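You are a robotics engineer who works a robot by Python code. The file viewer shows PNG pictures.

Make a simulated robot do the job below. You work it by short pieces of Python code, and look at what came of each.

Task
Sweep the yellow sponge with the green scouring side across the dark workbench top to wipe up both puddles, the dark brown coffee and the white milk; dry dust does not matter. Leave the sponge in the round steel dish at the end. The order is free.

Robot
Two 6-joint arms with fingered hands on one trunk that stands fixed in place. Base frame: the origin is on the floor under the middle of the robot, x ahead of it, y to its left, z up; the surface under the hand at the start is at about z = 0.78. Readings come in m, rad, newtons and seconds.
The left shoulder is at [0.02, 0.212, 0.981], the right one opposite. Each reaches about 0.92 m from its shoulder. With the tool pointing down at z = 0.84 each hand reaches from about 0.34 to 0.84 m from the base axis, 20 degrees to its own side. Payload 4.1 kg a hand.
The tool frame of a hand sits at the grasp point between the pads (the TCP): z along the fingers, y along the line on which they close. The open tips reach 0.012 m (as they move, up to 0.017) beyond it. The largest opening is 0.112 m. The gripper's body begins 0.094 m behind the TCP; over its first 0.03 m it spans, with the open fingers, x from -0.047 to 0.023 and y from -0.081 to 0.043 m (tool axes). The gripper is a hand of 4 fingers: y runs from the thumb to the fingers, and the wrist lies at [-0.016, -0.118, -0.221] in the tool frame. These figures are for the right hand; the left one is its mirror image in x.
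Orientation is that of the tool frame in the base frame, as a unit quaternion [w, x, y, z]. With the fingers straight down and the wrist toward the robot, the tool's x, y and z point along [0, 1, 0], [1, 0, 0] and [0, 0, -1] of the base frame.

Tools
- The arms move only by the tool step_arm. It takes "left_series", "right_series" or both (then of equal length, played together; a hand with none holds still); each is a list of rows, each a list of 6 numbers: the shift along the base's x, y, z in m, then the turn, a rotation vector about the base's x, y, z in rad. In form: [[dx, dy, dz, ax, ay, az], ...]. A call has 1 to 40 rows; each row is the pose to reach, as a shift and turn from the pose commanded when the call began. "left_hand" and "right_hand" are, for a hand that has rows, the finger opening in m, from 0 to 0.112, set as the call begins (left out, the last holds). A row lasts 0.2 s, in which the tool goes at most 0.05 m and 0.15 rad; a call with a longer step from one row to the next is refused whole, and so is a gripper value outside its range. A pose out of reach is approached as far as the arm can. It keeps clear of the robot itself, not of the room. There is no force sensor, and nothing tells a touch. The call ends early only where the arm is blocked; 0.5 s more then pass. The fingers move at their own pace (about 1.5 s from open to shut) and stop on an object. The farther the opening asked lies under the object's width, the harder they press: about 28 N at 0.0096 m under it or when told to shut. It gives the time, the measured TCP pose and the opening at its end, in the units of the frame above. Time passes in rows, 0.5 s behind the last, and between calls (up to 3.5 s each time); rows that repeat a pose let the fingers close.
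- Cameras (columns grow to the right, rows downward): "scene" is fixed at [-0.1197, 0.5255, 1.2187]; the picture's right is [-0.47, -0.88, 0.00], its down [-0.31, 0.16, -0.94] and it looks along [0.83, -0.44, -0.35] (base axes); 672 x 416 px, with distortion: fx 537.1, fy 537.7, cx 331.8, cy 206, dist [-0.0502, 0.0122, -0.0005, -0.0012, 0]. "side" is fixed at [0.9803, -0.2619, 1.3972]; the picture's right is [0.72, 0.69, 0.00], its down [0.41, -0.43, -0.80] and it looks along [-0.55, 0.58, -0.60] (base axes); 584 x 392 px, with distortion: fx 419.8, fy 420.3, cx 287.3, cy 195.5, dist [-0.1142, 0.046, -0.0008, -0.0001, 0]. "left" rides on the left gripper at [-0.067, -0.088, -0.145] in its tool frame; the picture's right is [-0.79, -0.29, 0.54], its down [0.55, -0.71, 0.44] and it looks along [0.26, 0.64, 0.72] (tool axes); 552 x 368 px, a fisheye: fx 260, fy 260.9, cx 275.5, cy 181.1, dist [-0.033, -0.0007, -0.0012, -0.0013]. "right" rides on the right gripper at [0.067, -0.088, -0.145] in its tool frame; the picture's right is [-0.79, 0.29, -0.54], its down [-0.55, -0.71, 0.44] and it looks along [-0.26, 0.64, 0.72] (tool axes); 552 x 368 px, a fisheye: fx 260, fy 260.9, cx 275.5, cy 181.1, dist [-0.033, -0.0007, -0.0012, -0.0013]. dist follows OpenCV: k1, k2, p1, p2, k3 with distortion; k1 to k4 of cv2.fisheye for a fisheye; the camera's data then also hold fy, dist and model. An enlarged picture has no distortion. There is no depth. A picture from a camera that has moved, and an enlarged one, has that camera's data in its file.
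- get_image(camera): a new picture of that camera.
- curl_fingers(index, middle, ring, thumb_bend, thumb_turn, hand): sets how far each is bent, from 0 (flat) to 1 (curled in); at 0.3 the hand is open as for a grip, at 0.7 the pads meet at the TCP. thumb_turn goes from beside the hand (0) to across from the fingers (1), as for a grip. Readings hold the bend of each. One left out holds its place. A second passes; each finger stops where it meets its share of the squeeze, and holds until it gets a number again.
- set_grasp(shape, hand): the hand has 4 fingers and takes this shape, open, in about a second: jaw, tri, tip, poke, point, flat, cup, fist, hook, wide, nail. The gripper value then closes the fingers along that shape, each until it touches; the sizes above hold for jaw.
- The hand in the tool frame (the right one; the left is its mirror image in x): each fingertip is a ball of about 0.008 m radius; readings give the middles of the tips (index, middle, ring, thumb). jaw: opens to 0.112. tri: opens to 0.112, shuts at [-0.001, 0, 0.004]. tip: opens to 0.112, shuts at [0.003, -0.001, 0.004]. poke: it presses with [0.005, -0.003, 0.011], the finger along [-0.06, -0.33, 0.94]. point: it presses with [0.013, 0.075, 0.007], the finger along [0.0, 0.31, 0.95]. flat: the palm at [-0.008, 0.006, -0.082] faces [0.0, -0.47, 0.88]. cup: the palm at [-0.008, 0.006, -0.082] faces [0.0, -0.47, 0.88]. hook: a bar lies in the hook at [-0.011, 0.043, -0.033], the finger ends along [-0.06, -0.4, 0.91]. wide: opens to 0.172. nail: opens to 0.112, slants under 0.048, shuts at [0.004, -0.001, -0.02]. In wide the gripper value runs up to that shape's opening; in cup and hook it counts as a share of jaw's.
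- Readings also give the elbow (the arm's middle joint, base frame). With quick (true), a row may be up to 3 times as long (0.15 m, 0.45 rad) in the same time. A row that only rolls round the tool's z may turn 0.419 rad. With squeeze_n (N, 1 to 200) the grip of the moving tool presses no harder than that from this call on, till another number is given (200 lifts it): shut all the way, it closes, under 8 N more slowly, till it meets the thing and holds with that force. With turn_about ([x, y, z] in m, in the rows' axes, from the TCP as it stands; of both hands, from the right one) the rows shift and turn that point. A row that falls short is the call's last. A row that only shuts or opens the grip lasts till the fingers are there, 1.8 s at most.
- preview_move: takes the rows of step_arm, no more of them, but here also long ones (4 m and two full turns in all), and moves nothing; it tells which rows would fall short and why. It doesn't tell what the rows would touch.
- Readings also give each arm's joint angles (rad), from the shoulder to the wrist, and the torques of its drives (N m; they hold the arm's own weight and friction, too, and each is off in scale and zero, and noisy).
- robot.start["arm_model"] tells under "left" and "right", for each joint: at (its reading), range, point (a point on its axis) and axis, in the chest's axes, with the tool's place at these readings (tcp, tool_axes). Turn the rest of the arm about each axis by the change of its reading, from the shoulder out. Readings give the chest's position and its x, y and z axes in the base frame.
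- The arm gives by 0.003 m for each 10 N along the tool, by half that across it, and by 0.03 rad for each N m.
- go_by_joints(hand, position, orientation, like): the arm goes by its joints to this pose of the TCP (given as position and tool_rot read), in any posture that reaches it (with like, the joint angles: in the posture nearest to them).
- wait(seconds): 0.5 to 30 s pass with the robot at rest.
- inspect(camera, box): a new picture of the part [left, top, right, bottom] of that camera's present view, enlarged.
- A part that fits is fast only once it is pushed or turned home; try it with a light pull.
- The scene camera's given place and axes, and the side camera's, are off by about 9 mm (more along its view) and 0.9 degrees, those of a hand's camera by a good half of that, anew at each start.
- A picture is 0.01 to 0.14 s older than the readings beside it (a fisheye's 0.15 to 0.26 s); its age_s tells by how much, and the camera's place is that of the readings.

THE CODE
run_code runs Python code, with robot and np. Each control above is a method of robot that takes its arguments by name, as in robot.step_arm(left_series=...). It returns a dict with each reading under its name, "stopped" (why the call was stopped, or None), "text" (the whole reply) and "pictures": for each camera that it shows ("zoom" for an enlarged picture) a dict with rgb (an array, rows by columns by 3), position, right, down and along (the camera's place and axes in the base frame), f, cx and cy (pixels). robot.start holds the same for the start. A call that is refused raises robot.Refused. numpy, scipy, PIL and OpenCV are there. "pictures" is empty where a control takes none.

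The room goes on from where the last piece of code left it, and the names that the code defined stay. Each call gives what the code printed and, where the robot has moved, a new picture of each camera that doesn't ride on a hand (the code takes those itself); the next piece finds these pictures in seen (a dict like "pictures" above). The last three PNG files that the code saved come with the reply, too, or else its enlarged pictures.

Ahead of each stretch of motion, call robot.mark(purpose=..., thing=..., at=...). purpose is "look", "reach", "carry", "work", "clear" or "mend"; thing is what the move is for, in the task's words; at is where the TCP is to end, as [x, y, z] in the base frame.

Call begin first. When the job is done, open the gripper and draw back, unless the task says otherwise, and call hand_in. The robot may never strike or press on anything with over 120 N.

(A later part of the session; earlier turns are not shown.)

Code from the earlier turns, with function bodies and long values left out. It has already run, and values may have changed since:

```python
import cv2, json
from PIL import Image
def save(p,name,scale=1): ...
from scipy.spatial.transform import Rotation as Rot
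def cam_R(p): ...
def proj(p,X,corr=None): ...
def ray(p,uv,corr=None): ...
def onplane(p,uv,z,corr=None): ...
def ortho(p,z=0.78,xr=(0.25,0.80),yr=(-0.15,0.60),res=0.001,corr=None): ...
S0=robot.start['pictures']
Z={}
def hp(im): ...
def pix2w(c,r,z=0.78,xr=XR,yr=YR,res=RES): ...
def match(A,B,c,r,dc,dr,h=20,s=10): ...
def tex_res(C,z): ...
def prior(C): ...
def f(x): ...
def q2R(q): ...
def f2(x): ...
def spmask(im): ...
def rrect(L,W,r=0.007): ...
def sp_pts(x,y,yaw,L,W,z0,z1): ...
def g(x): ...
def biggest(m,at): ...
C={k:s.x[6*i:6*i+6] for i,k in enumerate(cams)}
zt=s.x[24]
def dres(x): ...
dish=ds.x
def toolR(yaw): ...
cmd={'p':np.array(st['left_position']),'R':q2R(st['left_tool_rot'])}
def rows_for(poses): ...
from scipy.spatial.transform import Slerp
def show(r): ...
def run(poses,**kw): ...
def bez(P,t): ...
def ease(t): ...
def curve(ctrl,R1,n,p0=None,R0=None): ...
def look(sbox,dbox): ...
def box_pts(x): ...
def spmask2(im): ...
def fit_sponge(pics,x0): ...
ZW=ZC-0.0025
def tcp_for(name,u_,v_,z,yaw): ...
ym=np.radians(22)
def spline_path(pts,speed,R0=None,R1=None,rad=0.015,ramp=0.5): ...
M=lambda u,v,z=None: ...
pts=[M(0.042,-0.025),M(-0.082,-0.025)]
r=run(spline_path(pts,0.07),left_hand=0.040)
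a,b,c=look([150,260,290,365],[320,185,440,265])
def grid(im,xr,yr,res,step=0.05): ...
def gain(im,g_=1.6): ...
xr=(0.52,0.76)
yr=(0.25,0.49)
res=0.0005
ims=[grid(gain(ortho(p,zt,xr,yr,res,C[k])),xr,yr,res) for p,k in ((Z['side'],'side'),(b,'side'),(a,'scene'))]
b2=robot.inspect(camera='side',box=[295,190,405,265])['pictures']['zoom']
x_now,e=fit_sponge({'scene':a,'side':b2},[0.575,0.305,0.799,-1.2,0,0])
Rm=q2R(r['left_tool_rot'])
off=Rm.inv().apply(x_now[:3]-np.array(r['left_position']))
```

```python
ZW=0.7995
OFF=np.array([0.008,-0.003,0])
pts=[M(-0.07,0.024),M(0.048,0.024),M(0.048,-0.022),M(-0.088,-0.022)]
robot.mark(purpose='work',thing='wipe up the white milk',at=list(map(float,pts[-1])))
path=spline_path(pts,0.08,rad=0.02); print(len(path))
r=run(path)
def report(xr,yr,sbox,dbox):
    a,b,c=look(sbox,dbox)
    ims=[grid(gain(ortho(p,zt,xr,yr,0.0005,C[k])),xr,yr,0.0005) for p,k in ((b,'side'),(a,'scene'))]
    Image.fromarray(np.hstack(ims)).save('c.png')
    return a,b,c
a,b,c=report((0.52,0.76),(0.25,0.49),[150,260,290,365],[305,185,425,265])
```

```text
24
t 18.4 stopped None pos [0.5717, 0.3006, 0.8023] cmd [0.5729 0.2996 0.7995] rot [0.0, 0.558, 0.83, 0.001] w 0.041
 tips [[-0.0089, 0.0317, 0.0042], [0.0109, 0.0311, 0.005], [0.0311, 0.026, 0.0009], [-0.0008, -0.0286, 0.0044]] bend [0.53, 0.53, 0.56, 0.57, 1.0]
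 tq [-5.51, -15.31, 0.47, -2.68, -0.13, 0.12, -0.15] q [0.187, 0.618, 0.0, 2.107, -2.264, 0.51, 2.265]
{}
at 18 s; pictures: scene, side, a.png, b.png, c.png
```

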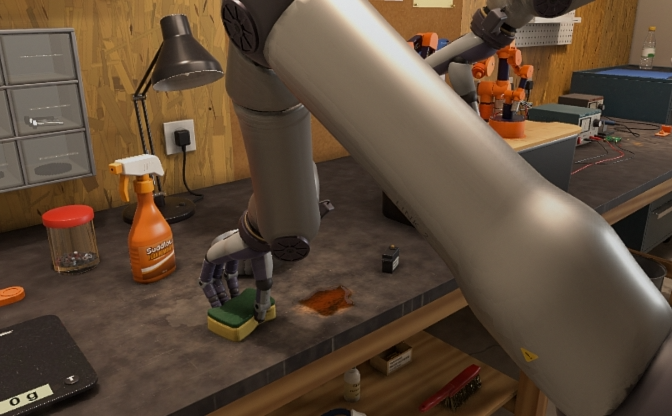

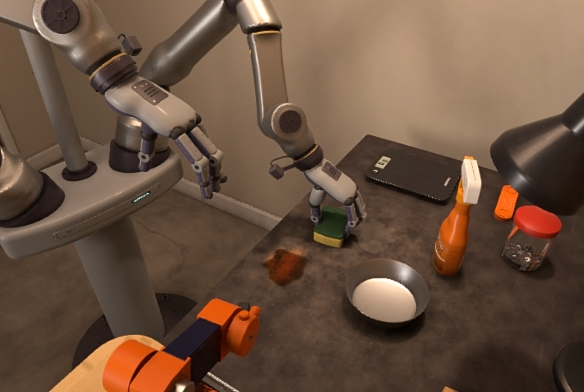

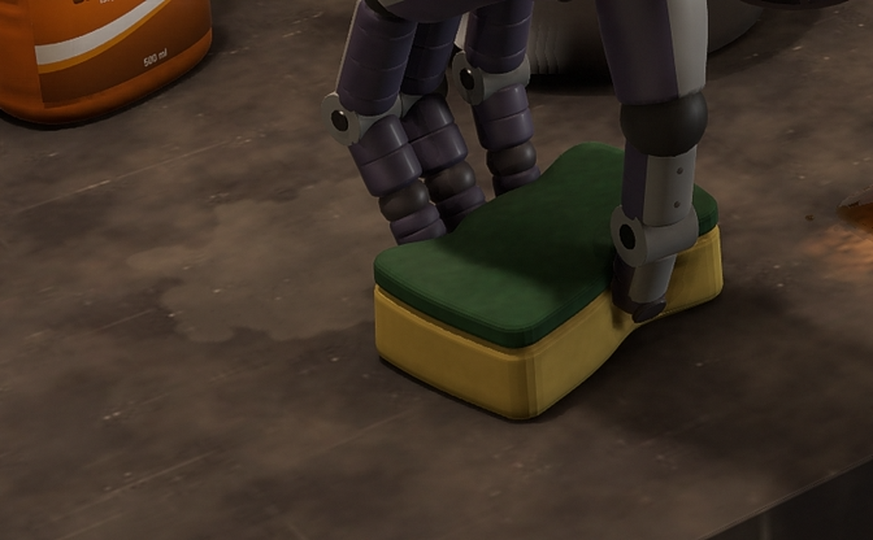

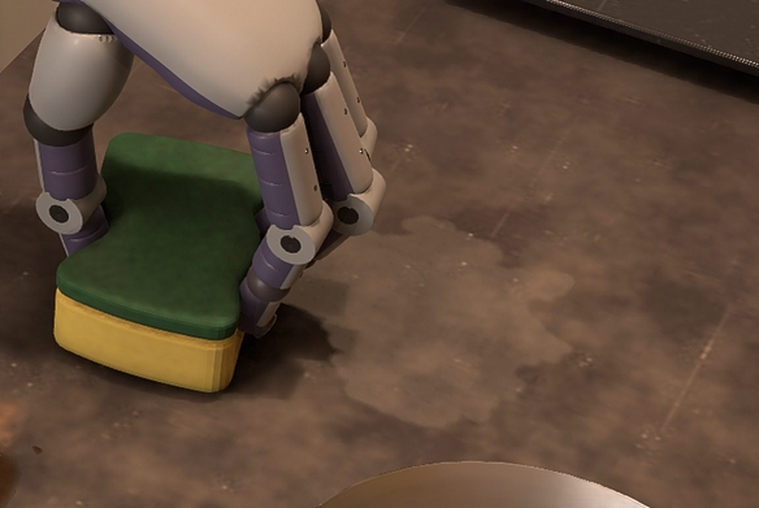

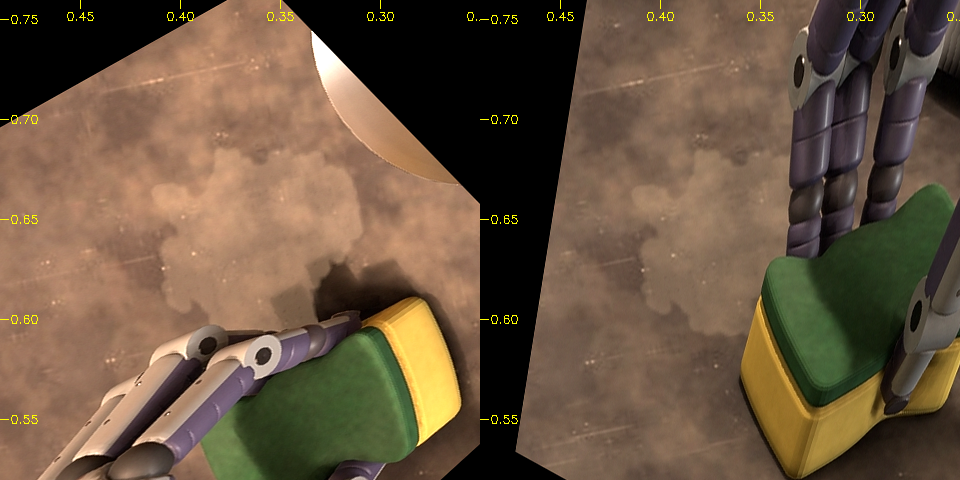

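```python
xr=(0.52,0.76); yr=(0.25,0.49)
def filmlevel(b):
    o=ortho(b,zt,xr,yr,0.0005,C['side']).astype(float)
    def reg(x0,x1,y0,y1): return o[int((xr[1]-x1)/0.0005):int((xr[1]-x0)/0.0005),int((yr[1]-y1)/0.0005):int((yr[1]-y0)/0.0005)].reshape(-1,3).mean(0)
    ref=reg(0.70,0.74,0.37,0.43)
    return [np.round(reg(*q)/ref,3) for q in ((0.62,0.65,0.38,0.40),(0.64,0.67,0.35,0.37),(0.65,0.675,0.32,0.34))],np.round(ref,1)
print(filmlevel(b))
r=robot.wait(seconds=2.0); show(r)
b3=robot.inspect(camera='side',box=[305,185,425,265])['pictures']['zoom']
print(filmlevel(b3))
Image.fromarray(np.hstack([grid(gain(ortho(p,zt,xr,yr,0.0005,C['side'])),xr,yr,0.0005) for p in (b,b3)])).save('a.png')
```

```text
([array([1.128, 1.158, 1.161]), array([1.091, 1.123, 1.132]), array([1.129, 1.163, 1.169])], array([103.1,  76.8,  60. ]))
t 20.4 stopped None pos [0.5719, 0.3006, 0.8021] cmd [0.5729 0.2996 0.7995] rot [-0.001, 0.559, 0.829, 0.0] w 0.0423
 tips [[-0.0092, 0.0309, 0.0039], [0.0109, 0.0311, 0.005], [0.0311, 0.026, 0.0009], [-0.0005, -0.0276, 0.0027]] bend [0.53, 0.54, 0.56, 0.56, 1.0]
 tq [-5.15, -15.55, 0.43, -2.48, -0.32, 0.27, -0.05] q [0.187, 0.62, 0.0, 2.105, -2.262, 0.508, 2.262]
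([array([1.087, 1.112, 1.118]), array([1.049, 1.076, 1.088]), array([1.082, 1.111, 1.119])], array([103.1,  76.8,  60. ]))
at 20 s; pictures: scene, side, a.png
```

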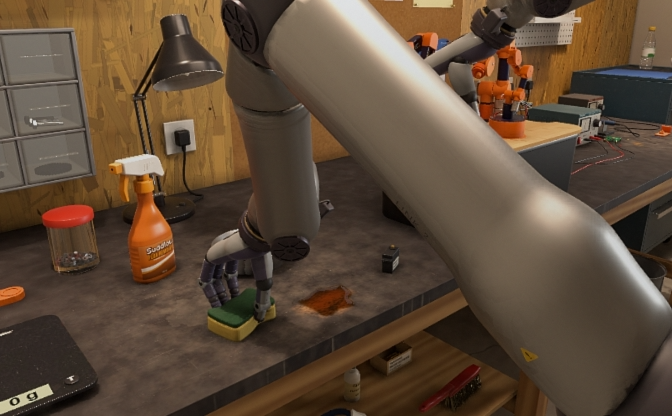

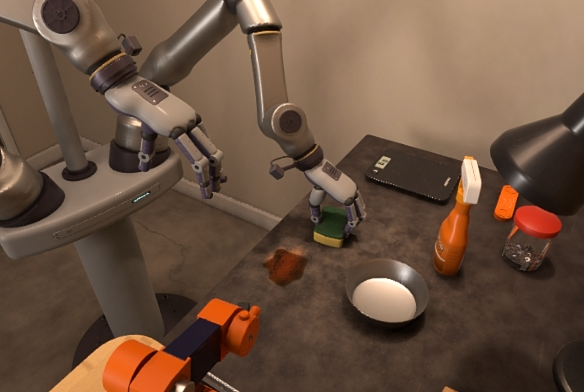

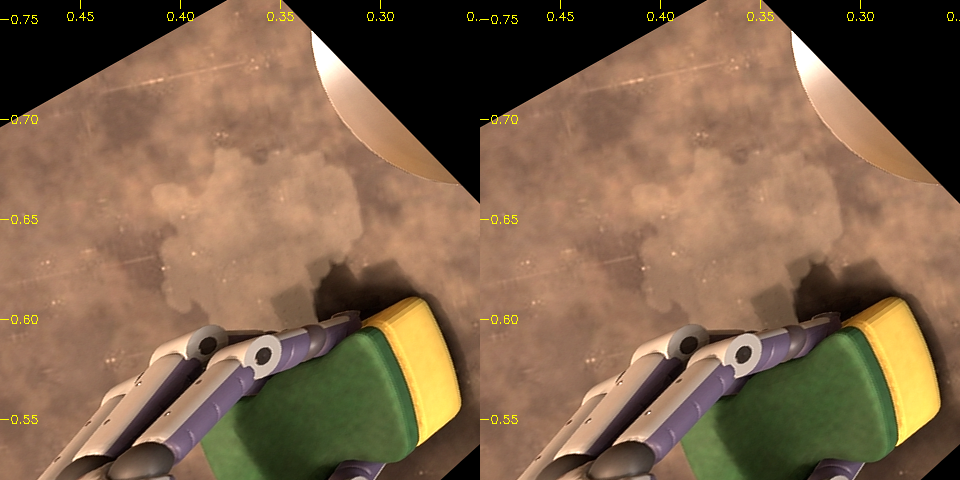

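```python
ZW=0.800
yc=np.radians(12); Rc=toolR(yc)
K=lambda u,v,z=None: tcp_for('cof',u,v,ZW if z is None else z,yc)[0]
pts=[K(0.022,0.09),K(0.022,-0.042),K(-0.022,-0.042),K(-0.022,0.105)]
path=spline_path(pts,0.07,rad=0.018)
sl=Slerp([0,1],Rot.concatenate([cmd['R'],Rc]))
path=[(p,sl(ease(min(1,(i+1)/6)))) for i,(p,_) in enumerate(path)]
print(len(path))
pv=robot.preview_move(left_series=rows_for(path)); print(pv['text'])
if 'every row is in reach' in pv['text']:
    robot.mark(purpose='work',thing='wipe up the dark brown coffee',at=list(map(float,pts[-1])))
    r=run(path)
    a,b,c=report((0.45,0.69),(0.06,0.30),[220,255,380,360],[240,205,360,300])
```

```text
29
every row is in reach
left fingertips at the last pose, as now bent (base frame): [[0.559, 0.251, 0.796], [0.555, 0.27, 0.795], [0.547, 0.289, 0.799], [0.499, 0.246, 0.797]]
t 26.7 stopped None pos [0.5263, 0.2522, 0.8024] cmd [0.5276 0.2523 0.8   ] rot [-0.001, 0.627, 0.779, 0.001] w 0.0394
 tips [[-0.009, 0.0308, 0.0052], [0.0111, 0.0306, 0.0051], [0.0311, 0.026, 0.0009], [-0.0023, -0.0293, 0.004]] bend [0.53, 0.54, 0.56, 0.58, 1.0]
 tq [-3.55, -14.67, 0.49, -2.64, -0.02, 0.8, -0.2] q [0.169, 0.565, 0.0, 2.269, -2.515, 0.52, 2.393]
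{}
at 27 s; pictures: scene, side, a.png, b.png, c.png
```

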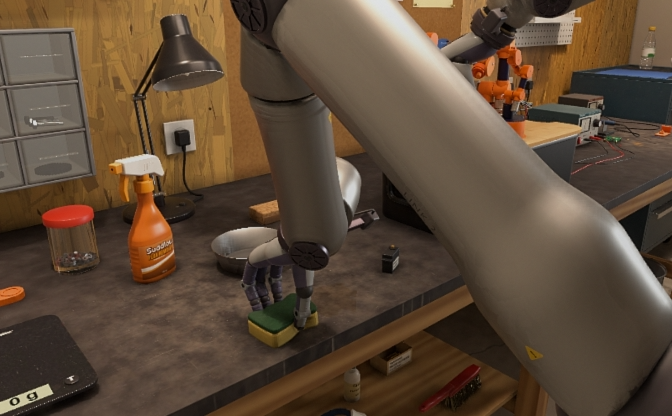

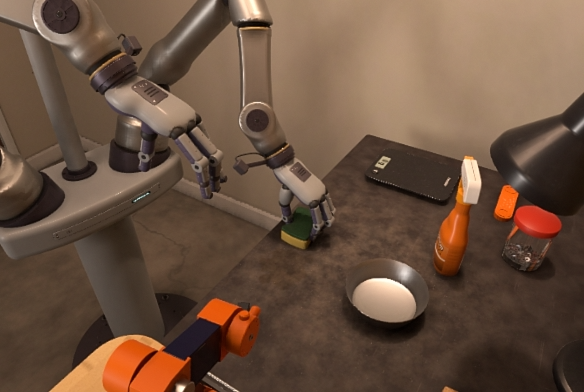

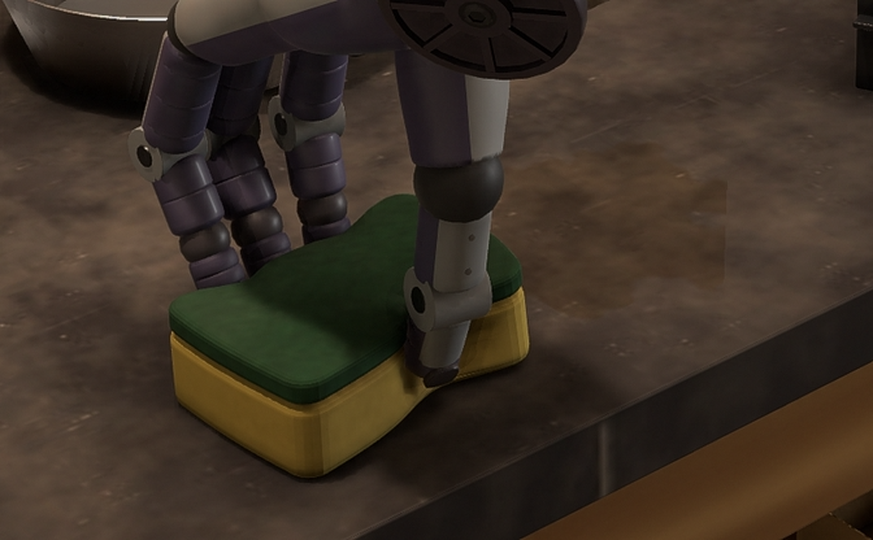

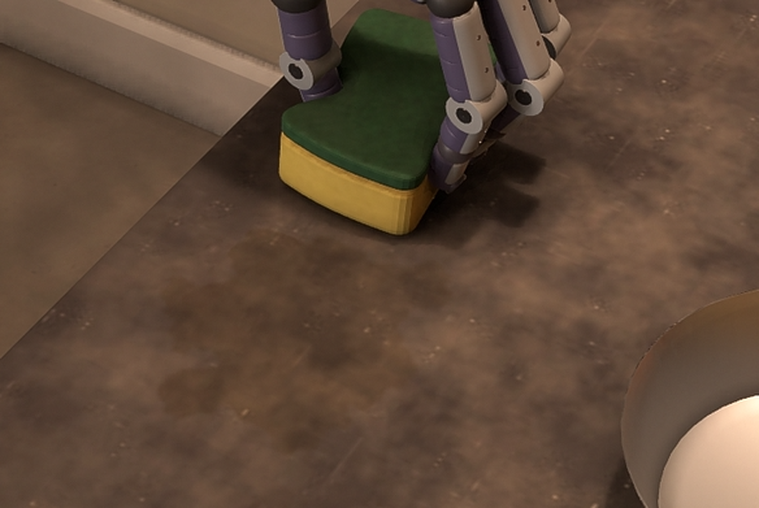

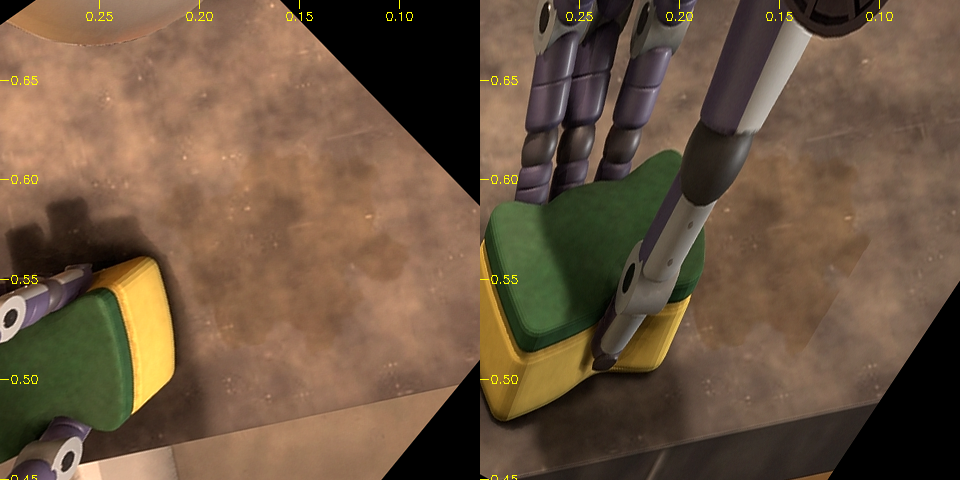

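```python
h1=robot.inspect(camera='left',box=[330,110,530,310])['pictures']['zoom']
m1=robot.inspect(camera='scene',box=[140,270,260,345])['pictures']['zoom']
m2=robot.inspect(camera='side',box=[325,200,425,268])['pictures']['zoom']
Image.fromarray(gain(h1['rgb'],1.5)).resize((900,900),Image.LANCZOS).save('a.png')
Image.fromarray(np.hstack([gain(m1['rgb'][:391],1.6),gain(m2['rgb'][:391],1.4)])).save('b.png')
b2=robot.inspect(camera='side',box=[255,190,355,262])['pictures']['zoom']
x_now,e=fit_sponge({'scene':a,'side':b2},[0.52,0.26,0.799,-1.3,0,0]); print(x_now,np.degrees(x_now[3:]),e)
Rm=q2R(r['left_tool_rot']); off=Rm.inv().apply(x_now[:3]-np.array(r['left_position'])); print('in tool',off)
save(c,'c.png',1.6)
```

```text
[ 0.52124431  0.25808339  0.79840333 -1.26620147 -0.02087411  0.02347811] [-72.54800034  -1.19599863   1.34519649] 0.6407992626036817
in tool [ 0.00681668 -0.00368271  0.00401474]
at 27 s; pictures: a.png, b.png, c.png
```

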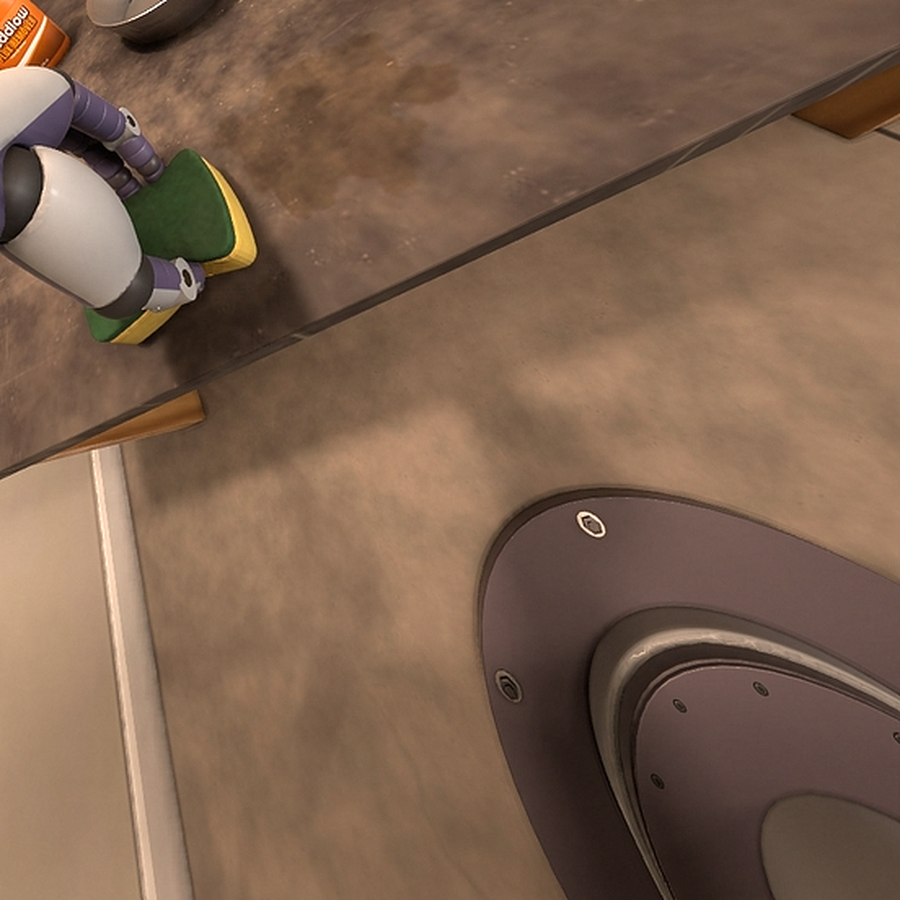

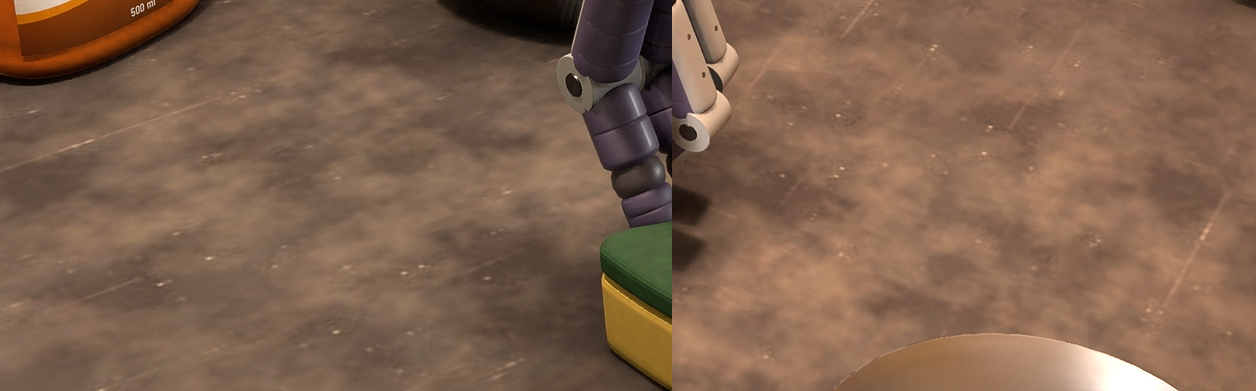

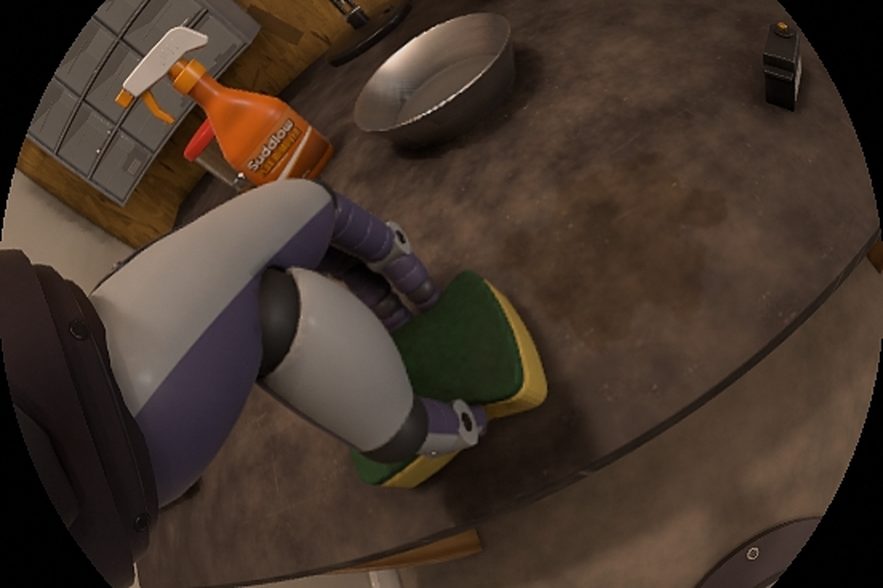

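```python
pm=np.array(r['left_position'])
def tool_pt(p,k,uv,xt):
    c_,d=ray(p,np.array(uv)/1.3,C[k]); c_=Rm.inv().apply(c_-pm); d=Rm.inv().apply(d[0]); t=(xt-c_[0])/d[0]; return np.round(c_+t*d,4)
print('ring',tool_pt(a,'scene',(145,156),0.043),tool_pt(a,'scene',(145,156),0.047))
print('index L',tool_pt(a,'scene',(280,124),0.0),'index R',tool_pt(b,'side',(462,117),-0.019),'mid R',tool_pt(b,'side',(524,98),0.001))
print('thumb',tool_pt(a,'scene',(418,298),0.009),tool_pt(b,'side',(295,72),-0.011))
print(tool_pt(a,'scene',(145,156),0.043), a['f'])
yd=np.radians(8); Rd=toolR(yd)
OFFD=np.array([0.007,-0.002,0])
pd=np.r_[dish[:2],0.8065]-Rd.apply(OFFD); print(pd)
p0=cmd['p'].copy()
ph=pd.copy(); ph[2]=0.862
path=curve([p0+[0,0,0.10],ph+[-0.08,0,0.04],ph+[0,0,0.04],ph],Rd,13)
print(np.round([p for p,_ in path],3))
print(robot.preview_move(left_series=rows_for(path+[(pd,Rd)]))['text'])
```

```text
ring [ 0.043   0.0485 -0.0429] [ 0.047   0.0416 -0.0471]
index L [ 0.      0.0427 -0.041 ] index R [-0.019   0.0436 -0.0367] mid R [ 0.001   0.0597 -0.0389]
thumb [ 0.009  -0.0364 -0.0207] [-0.011  -0.0373 -0.018 ]
[ 0.043   0.0485 -0.0429] 2112.5
[0.76575903 0.21311364 0.8065    ]
[[0.528 0.252 0.807]
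 [0.531 0.251 0.823]
 [0.543 0.249 0.844]
 [0.566 0.244 0.864]
 [0.6   0.237 0.88 ]
 [0.64  0.229 0.89 ]
 [0.681 0.222 0.894]
 [0.717 0.217 0.893]
 [0.742 0.215 0.887]
 [0.757 0.213 0.88 ]
 [0.764 0.213 0.871]
 [0.766 0.213 0.865]
 [0.766 0.213 0.862]]
every row is in reach
left fingertips at the last pose, as now bent (base frame): [[0.797, 0.209, 0.801], [0.793, 0.229, 0.801], [0.787, 0.248, 0.805], [0.736, 0.208, 0.802]]
at 27 s; pictures: scene, side
```

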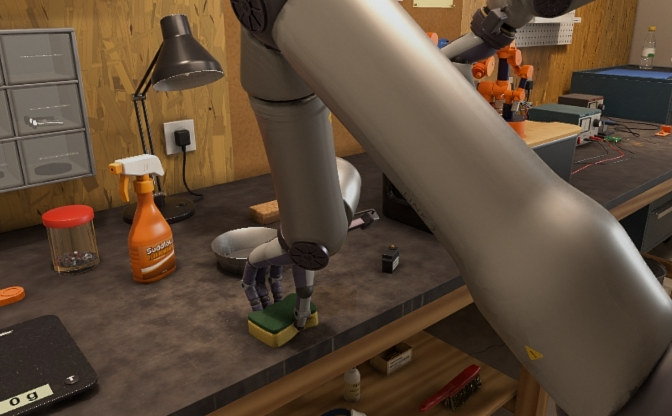

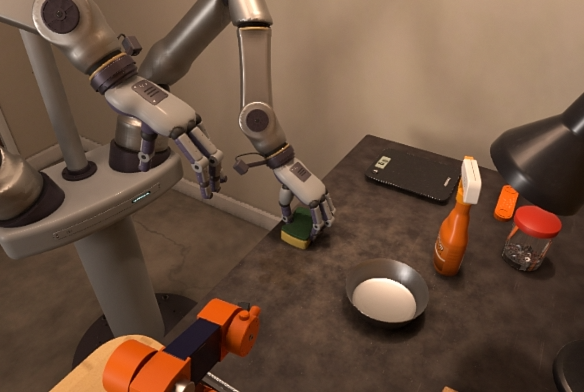

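```python
def tri(obs_):
    A=np.zeros((3,3)); B=np.zeros(3)
    for p,k,uv in obs_:
        c_,d=ray(p,uv,C[k]); d=d[0]; Mx=np.eye(3)-np.outer(d,d); A+=Mx; B+=Mx@c_
    return np.linalg.solve(A,B)
lamp=tri([(S0['scene'],'scene',(188,72)),(S0['side'],'side',(545,168))]); print('lamp shade',lamp)
if lamp[0]>0.9:
    robot.mark(purpose='carry',thing='yellow sponge to the round steel dish',at=list(map(float,pd)))
    r=run(path)
    a=robot.inspect(camera='scene',box=[190,180,320,290])['pictures']['zoom']; b=robot.inspect(camera='side',box=[320,215,460,340])['pictures']['zoom']
    cf=robot.inspect(camera='side',box=[240,225,340,300])['pictures']['zoom']
    c=robot.get_image(camera='left')['pictures']['left']
    Image.fromarray(np.hstack([a['rgb'][:391],b['rgb'][:391]])).save('a.png'); Image.fromarray(gain(cf['rgb'],1.4)).save('b.png'); save(c,'c.png',1.6)
```

```text
lamp shade [0.9164807  0.2712522  1.12460674]
t 29.8 stopped None pos [0.766, 0.214, 0.8618] cmd [0.7658 0.2131 0.862 ] rot [-0.002, 0.654, 0.756, 0.002] w 0.0402
 tips [[-0.009, 0.0308, 0.0052], [0.0109, 0.0308, 0.0052], [0.0311, 0.026, 0.0009], [-0.0012, -0.0286, 0.004]] bend [0.53, 0.53, 0.56, 0.58, 1.0]
 tq [-8.14, -24.1, 0.31, -5.93, -1.2, -0.8, -0.03] q [-0.12, 1.038, 0.0, 1.035, -0.86, 0.599, 0.759]
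at 30 s; pictures: scene, side, a.png, b.png, c.png
```

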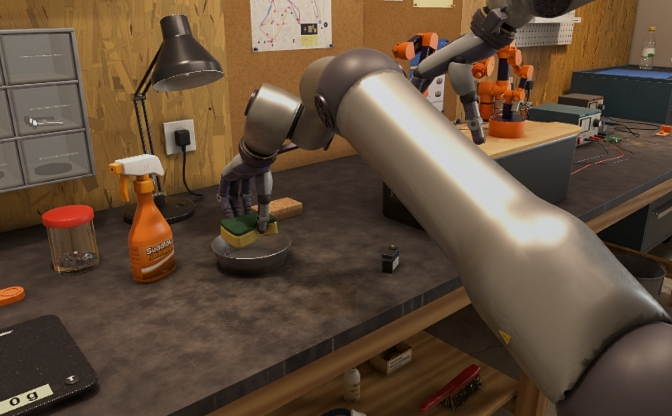

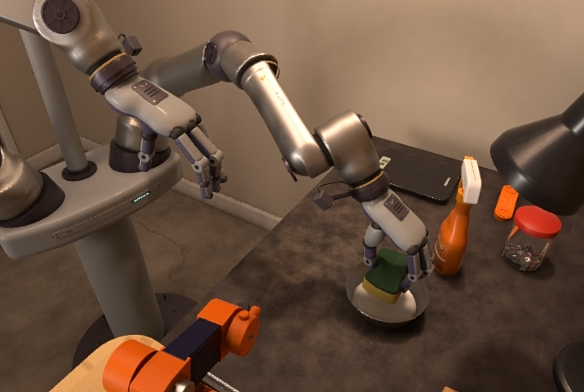

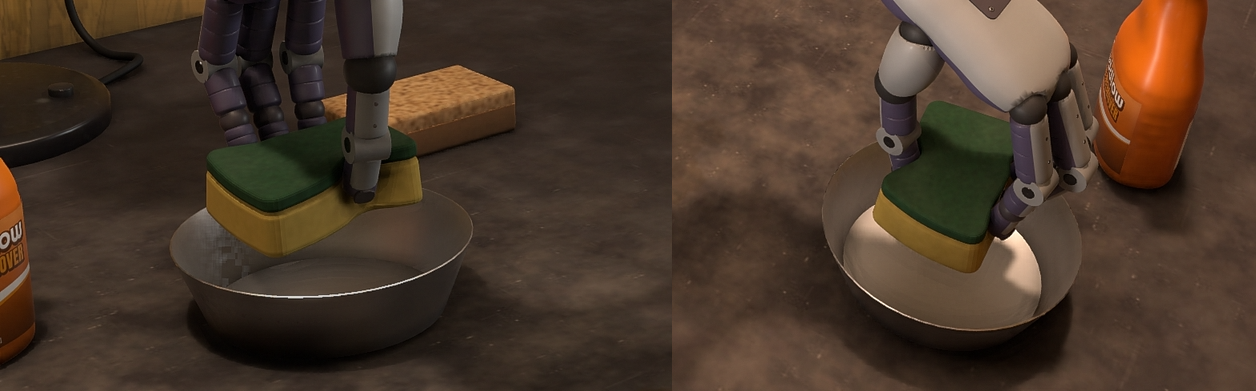

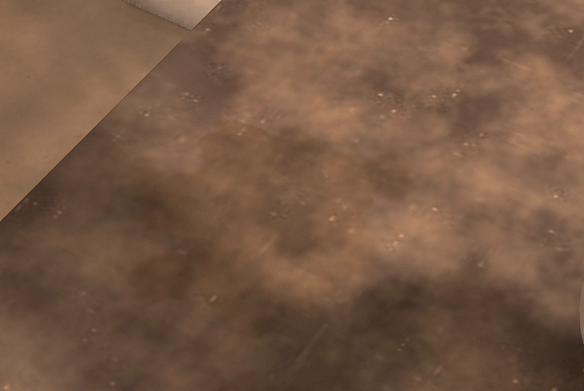

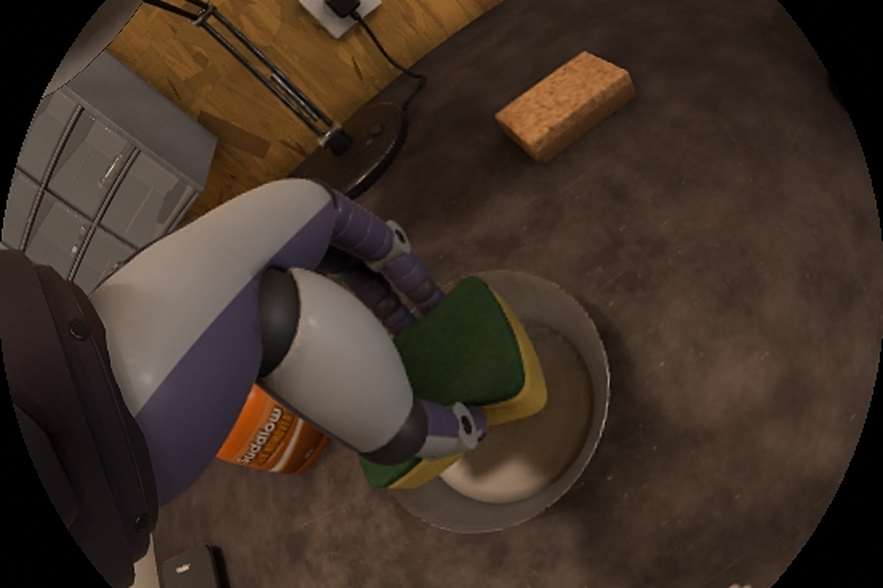

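```python
x_now,e=fit_sponge({'scene':a,'side':b},[0.763,0.22,0.858,-1.35,0,0]); print(x_now,np.degrees(x_now[3:]),e)
d=dish[:2]-x_now[:2]; print('centre error',d)
if np.linalg.norm(d)<0.006:
    pd=np.r_[cmd['p'][:2]+d*0.8,0.8055]
    robot.mark(purpose='carry',thing='yellow sponge into the round steel dish',at=list(map(float,pd)))
    r=run(curve([pd+[0,0,0.02],pd],Rd,6))
    a=robot.inspect(camera='scene',box=[195,200,315,285])['pictures']['zoom']; b=robot.inspect(camera='side',box=[325,235,455,340])['pictures']['zoom']
    cf=robot.inspect(camera='side',box=[240,225,340,300])['pictures']['zoom']
    c=robot.get_image(camera='left')['pictures']['left']
    Image.fromarray(np.hstack([a['rgb'][:391],b['rgb'][:391]])).save('a.png'); Image.fromarray(gain(cf['rgb'],1.4)).save('b.png'); save(c,'c.png',1.6)
```

```text
[ 0.75846784  0.22674239  0.85262147 -1.34553586 -0.07821245  0.01644602] [-77.09352618  -4.48124345   0.94228758] 1.4816423314261373
centre error [ 0.00433645 -0.00697522]
at 30 s; pictures: none, as the robot has not moved
```

```python
Rm=q2R(r['left_tool_rot']); pm=np.array(r['left_position'])
xe=np.r_[pm+Rm.apply(off),np.radians(-72.5-4.0),0,0]; print(xe)
th=np.linspace(0,2*np.pi,80)
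rim=np.c_[dish[0]+dish[3]*np.cos(th),dish[1]+dish[3]*np.sin(th),np.full(80,dish[2])]
flo=np.c_[dish[0]+dish[5]*np.cos(th),dish[1]+dish[5]*np.sin(th),np.full(80,dish[4])]
def overlay(p,k,x,sc=1.5):
    im=cv2.resize(gain(p['rgb'],1.3),None,fx=sc,fy=sc,interpolation=cv2.INTER_CUBIC)
    B=box_pts(x)
    for P,col in ((B[:24],(255,0,255)),(B[24:],(255,0,255)),(rim,(0,255,255)),(flo,(0,255,255))):
        cv2.polylines(im,[np.round((proj(p,P,C[k])+0.5)*sc-0.5).astype(np.int32)],True,col,1)
    return im
ia=overlay(a,'scene',xe); ib=overlay(b,'side',xe)
for im,p in ((ia,a),(ib,b)):
    m=cv2.resize(spmask2(p['rgb']).astype(np.uint8),(im.shape[1],im.shape[0]),interpolation=cv2.INTER_NEAREST)
    cs,_=cv2.findContours(m,cv2.RETR_EXTERNAL,cv2.CHAIN_APPROX_NONE); cv2.drawContours(im,cs,-1,(255,255,255),1)
Image.fromarray(ia).save('a.png'); Image.fromarray(ib).save('b.png'); Image.fromarray(overlay(c,'left',xe,2)).save('c.png')
```

```text
[ 0.76137289  0.22023822  0.8578223  -1.33517688  0.          0.        ]
at 30 s; pictures: a.png, b.png, c.png
```

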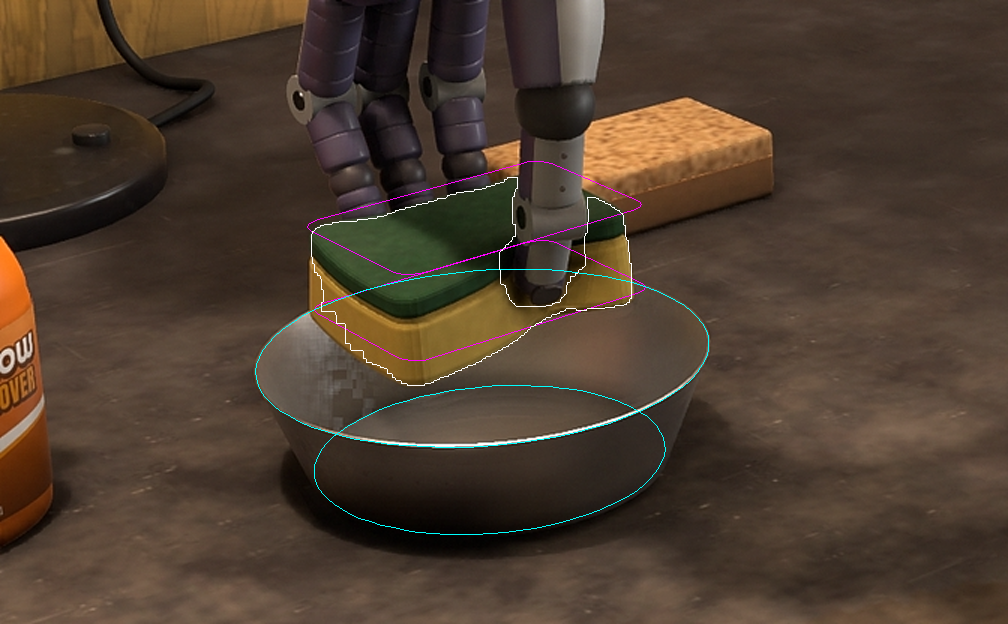

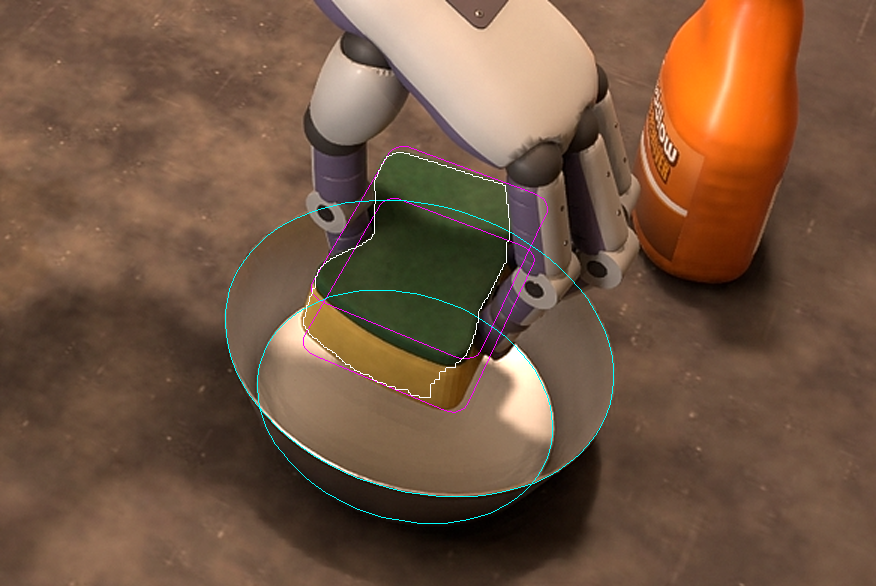

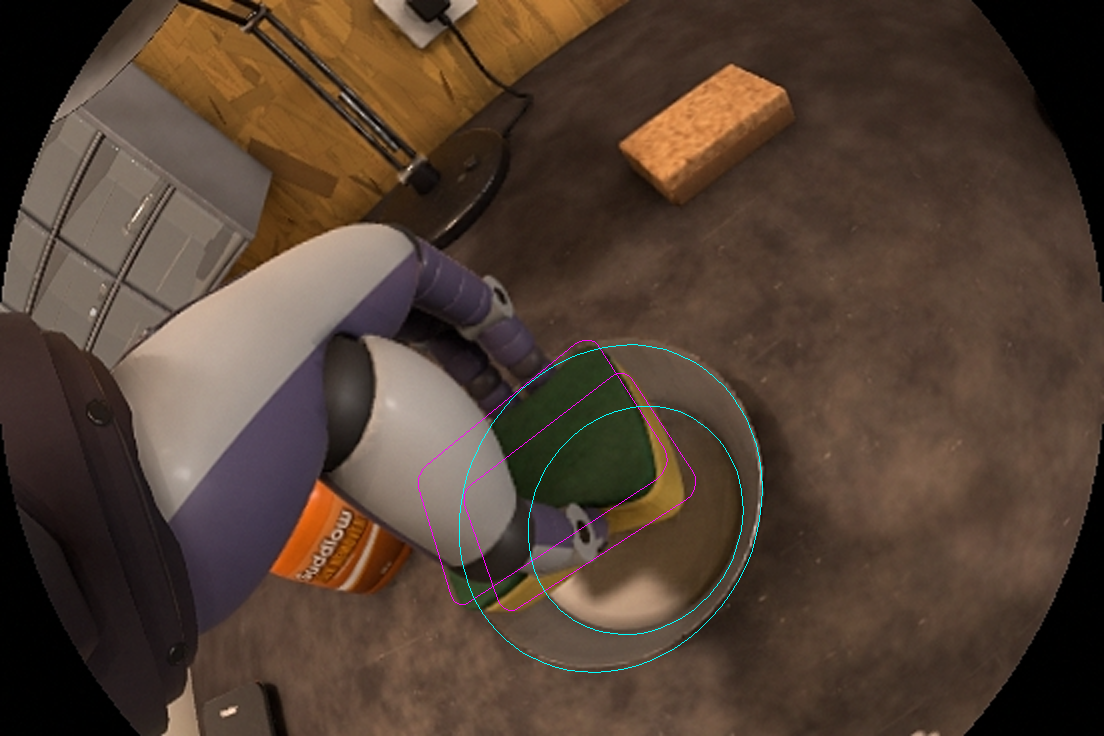

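```python
P=onplane(c,[(462,366)],zt,C['left']); print(P)
h=robot.inspect(camera='left',box=[420,320,500,367])['pictures']['zoom']
uv=proj(S0['scene'],P[0],C['scene']); uv2=proj(S0['side'],P[0],C['side']); print(uv,uv2)
s1=robot.inspect(camera='scene',box=[int(uv[0])-60,int(uv[1])-38,int(uv[0])+60,int(uv[1])+38])['pictures']['zoom']
s2=robot.inspect(camera='side',box=[int(uv2[0])-50,int(uv2[1])-34,int(uv2[0])+50,int(uv2[1])+34])['pictures']['zoom']
Image.fromarray(gain(h['rgb'],1.5)).save('a.png'); Image.fromarray(gain(s1['rgb'],1.8)).save('b.png'); Image.fromarray(gain(s2['rgb'],1.5)).save('c.png')
```

```text
[[0.61229337 0.11661924 0.7822647 ]]
[338.38719131 281.93664807] [286.20895241 290.61346968]
at 30 s; pictures: a.png, b.png, c.png
```

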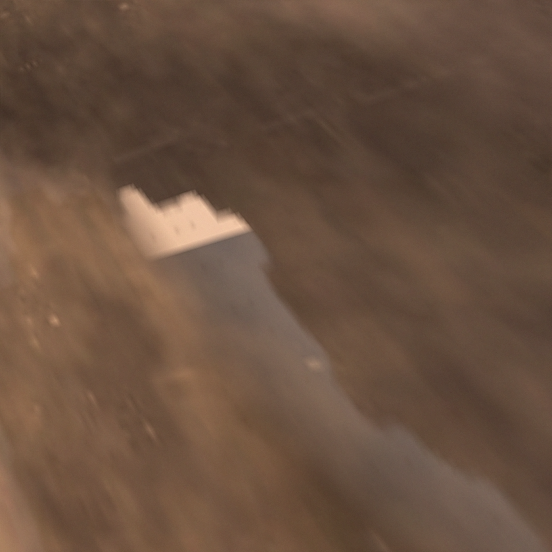

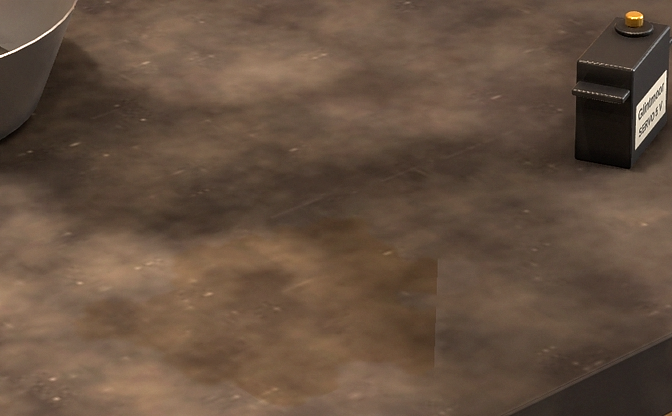

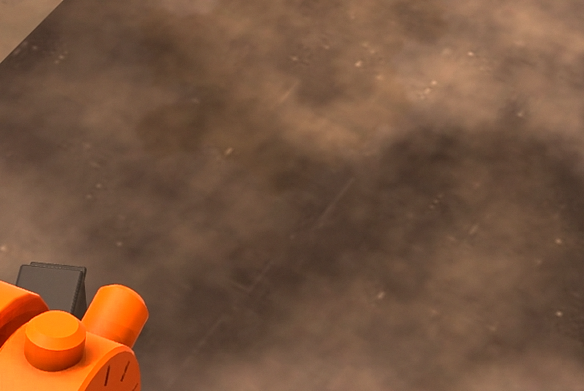

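```python
def cof_tint(p,k):
    xr=(0.49,0.64); yr=(0.07,0.24)
    o=ortho(p,zt,xr,yr,0.001,C[k]).astype(float)+1
    t=np.log(o[...,0]/o[...,2])
    X,Y=np.meshgrid(np.arange(xr[1],xr[0],-0.001),np.arange(yr[1],yr[0],-0.001),indexing='ij')
    rr=np.hypot(X-0.566,Y-0.16); ok=o[...,0]>5
    return round(t[(rr<0.03)&ok].mean()-t[(rr>0.062)&(rr<0.075)&ok].mean(),4)
BOXC=[240,225,340,300]
print('tint before',cof_tint(robot.inspect(camera='side',box=BOXC)['pictures']['zoom'],'side'),cof_tint(robot.inspect(camera='scene',box=[275,262,385,330])['pictures']['zoom'],'scene'))
pd=np.r_[cmd['p'][:2]+[0.0035,-0.003],0.8065]
robot.mark(purpose='carry',thing='yellow sponge into the round steel dish',at=list(map(float,pd)))
r=run(curve([pd+[0,0,0.025],pd],Rd,6))
a=robot.inspect(camera='scene',box=[195,200,315,285])['pictures']['zoom']; b=robot.inspect(camera='side',box=[325,235,455,340])['pictures']['zoom']
cf=robot.inspect(camera='side',box=BOXC)['pictures']['zoom']; cs_=robot.inspect(camera='scene',box=[275,262,385,330])['pictures']['zoom']
print('tint after',cof_tint(cf,'side'),cof_tint(cs_,'scene'))
c=robot.get_image(camera='left')['pictures']['left']
Image.fromarray(np.hstack([overlay(a,'scene',xe,1)[:391],overlay(b,'side',xe,1)[:391]])).save('a.png'); Image.fromarray(np.hstack([gain(cf['rgb'],1.4)[:391],gain(cs_['rgb'],1.7)[:391]])).save('b.png'); save(c,'c.png',1.6)
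```

```text
tint before 0.0611 0.1179
t 31.5 stopped None pos [0.7677, 0.2118, 0.8062] cmd [0.7693 0.2101 0.8065] rot [-0.002, 0.654, 0.756, 0.002] w 0.0395
 tips [[-0.0087, 0.0306, 0.0049], [0.0104, 0.0303, 0.0051], [0.0311, 0.026, 0.0009], [-0.002, -0.0267, 0.0046]] bend [0.54, 0.54, 0.56, 0.57, 1.0]
 tq [-7.43, -21.91, 0.35, -5.12, -0.82, -0.34, -0.13] q [-0.082, 1.101, 0.0, 1.096, -1.018, 0.497, 0.918]
tint after 0.063 0.1304
at 31 s; pictures: scene, side, a.png, b.png, c.png
```

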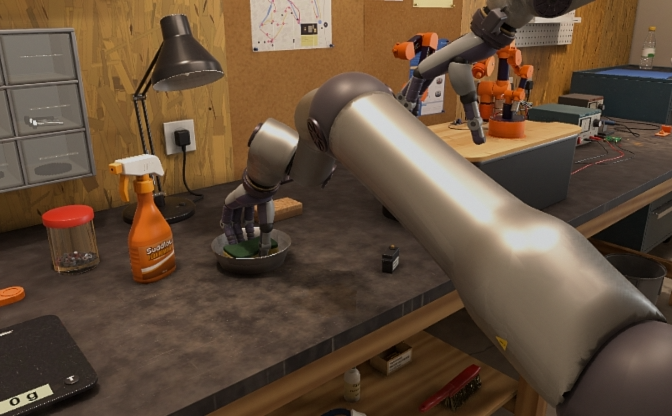

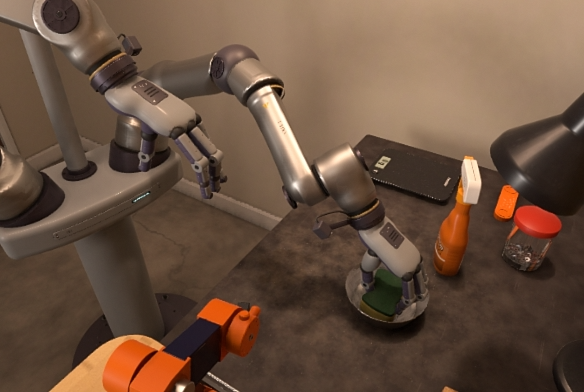

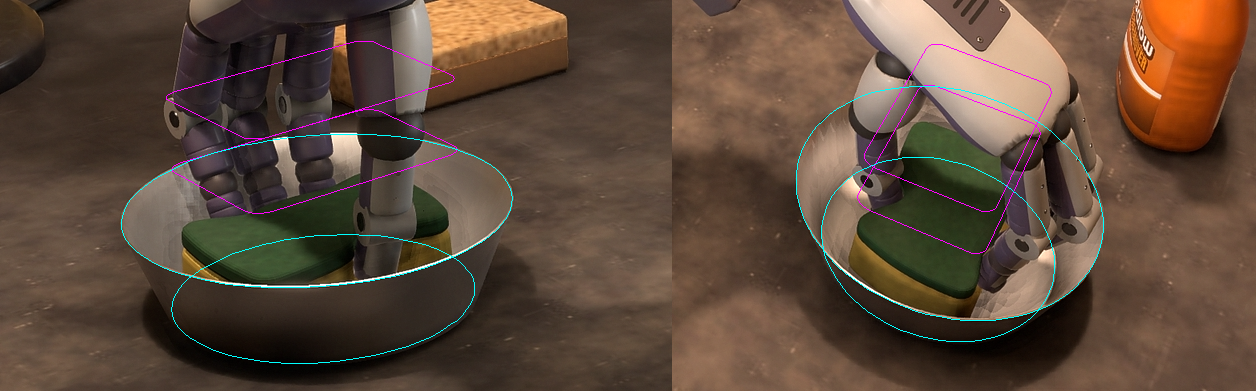

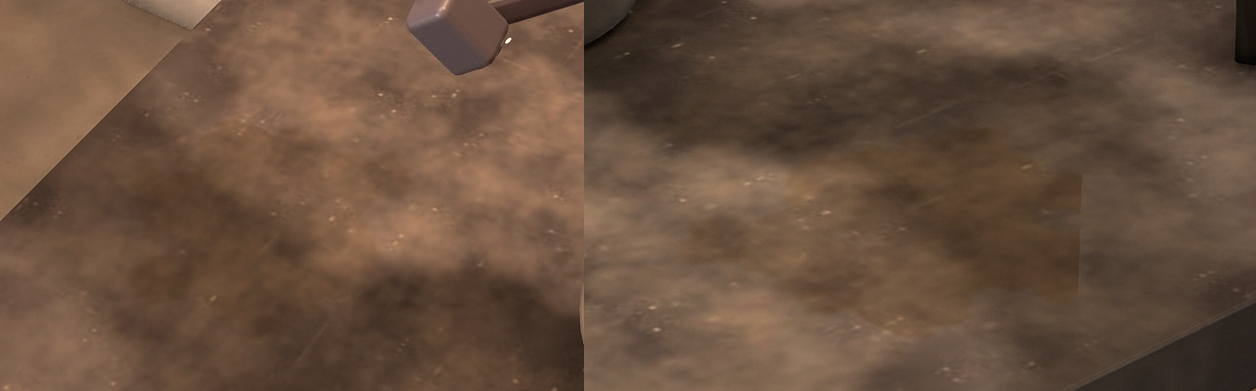

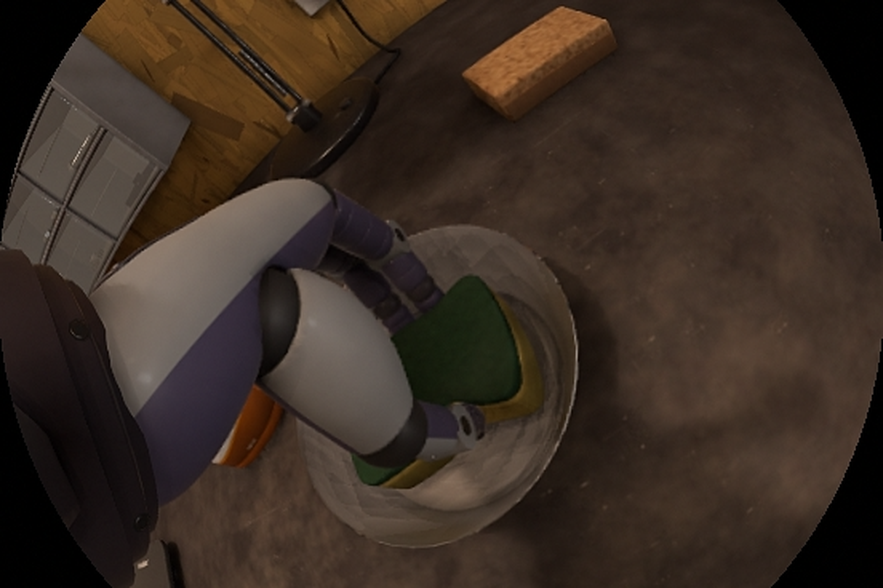

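```python
r=robot.wait(seconds=5.0); show(r)
cf2=robot.inspect(camera='side',box=BOXC)['pictures']['zoom']; cs2=robot.inspect(camera='scene',box=[275,262,385,330])['pictures']['zoom']
print('tint',cof_tint(cf2,'side'),cof_tint(cs2,'scene'))
Image.fromarray(np.vstack([np.hstack([gain(cf['rgb'],1.4)[:391],gain(cs_['rgb'],1.7)[:391]]),np.hstack([gain(cf2['rgb'],1.4)[:391],gain(cs2['rgb'],1.7)[:391]])])).save('b.png')
```

```text
t 36.5 stopped None pos [0.7677, 0.2119, 0.806] cmd [0.7693 0.2101 0.8065] rot [-0.002, 0.655, 0.756, 0.002] w 0.0405
 tips [[-0.0096, 0.0311, 0.0057], [0.0104, 0.0303, 0.0051], [0.0311, 0.026, 0.0009], [-0.0016, -0.0289, 0.0041]] bend [0.53, 0.54, 0.56, 0.57, 1.0]
 tq [-7.7, -22.72, 0.25, -5.29, -0.85, -0.41, -0.08] q [-0.082, 1.101, 0.0, 1.096, -1.018, 0.497, 0.918]
tint 0.0414 0.0857
at 36 s; pictures: scene, side, b.png
```

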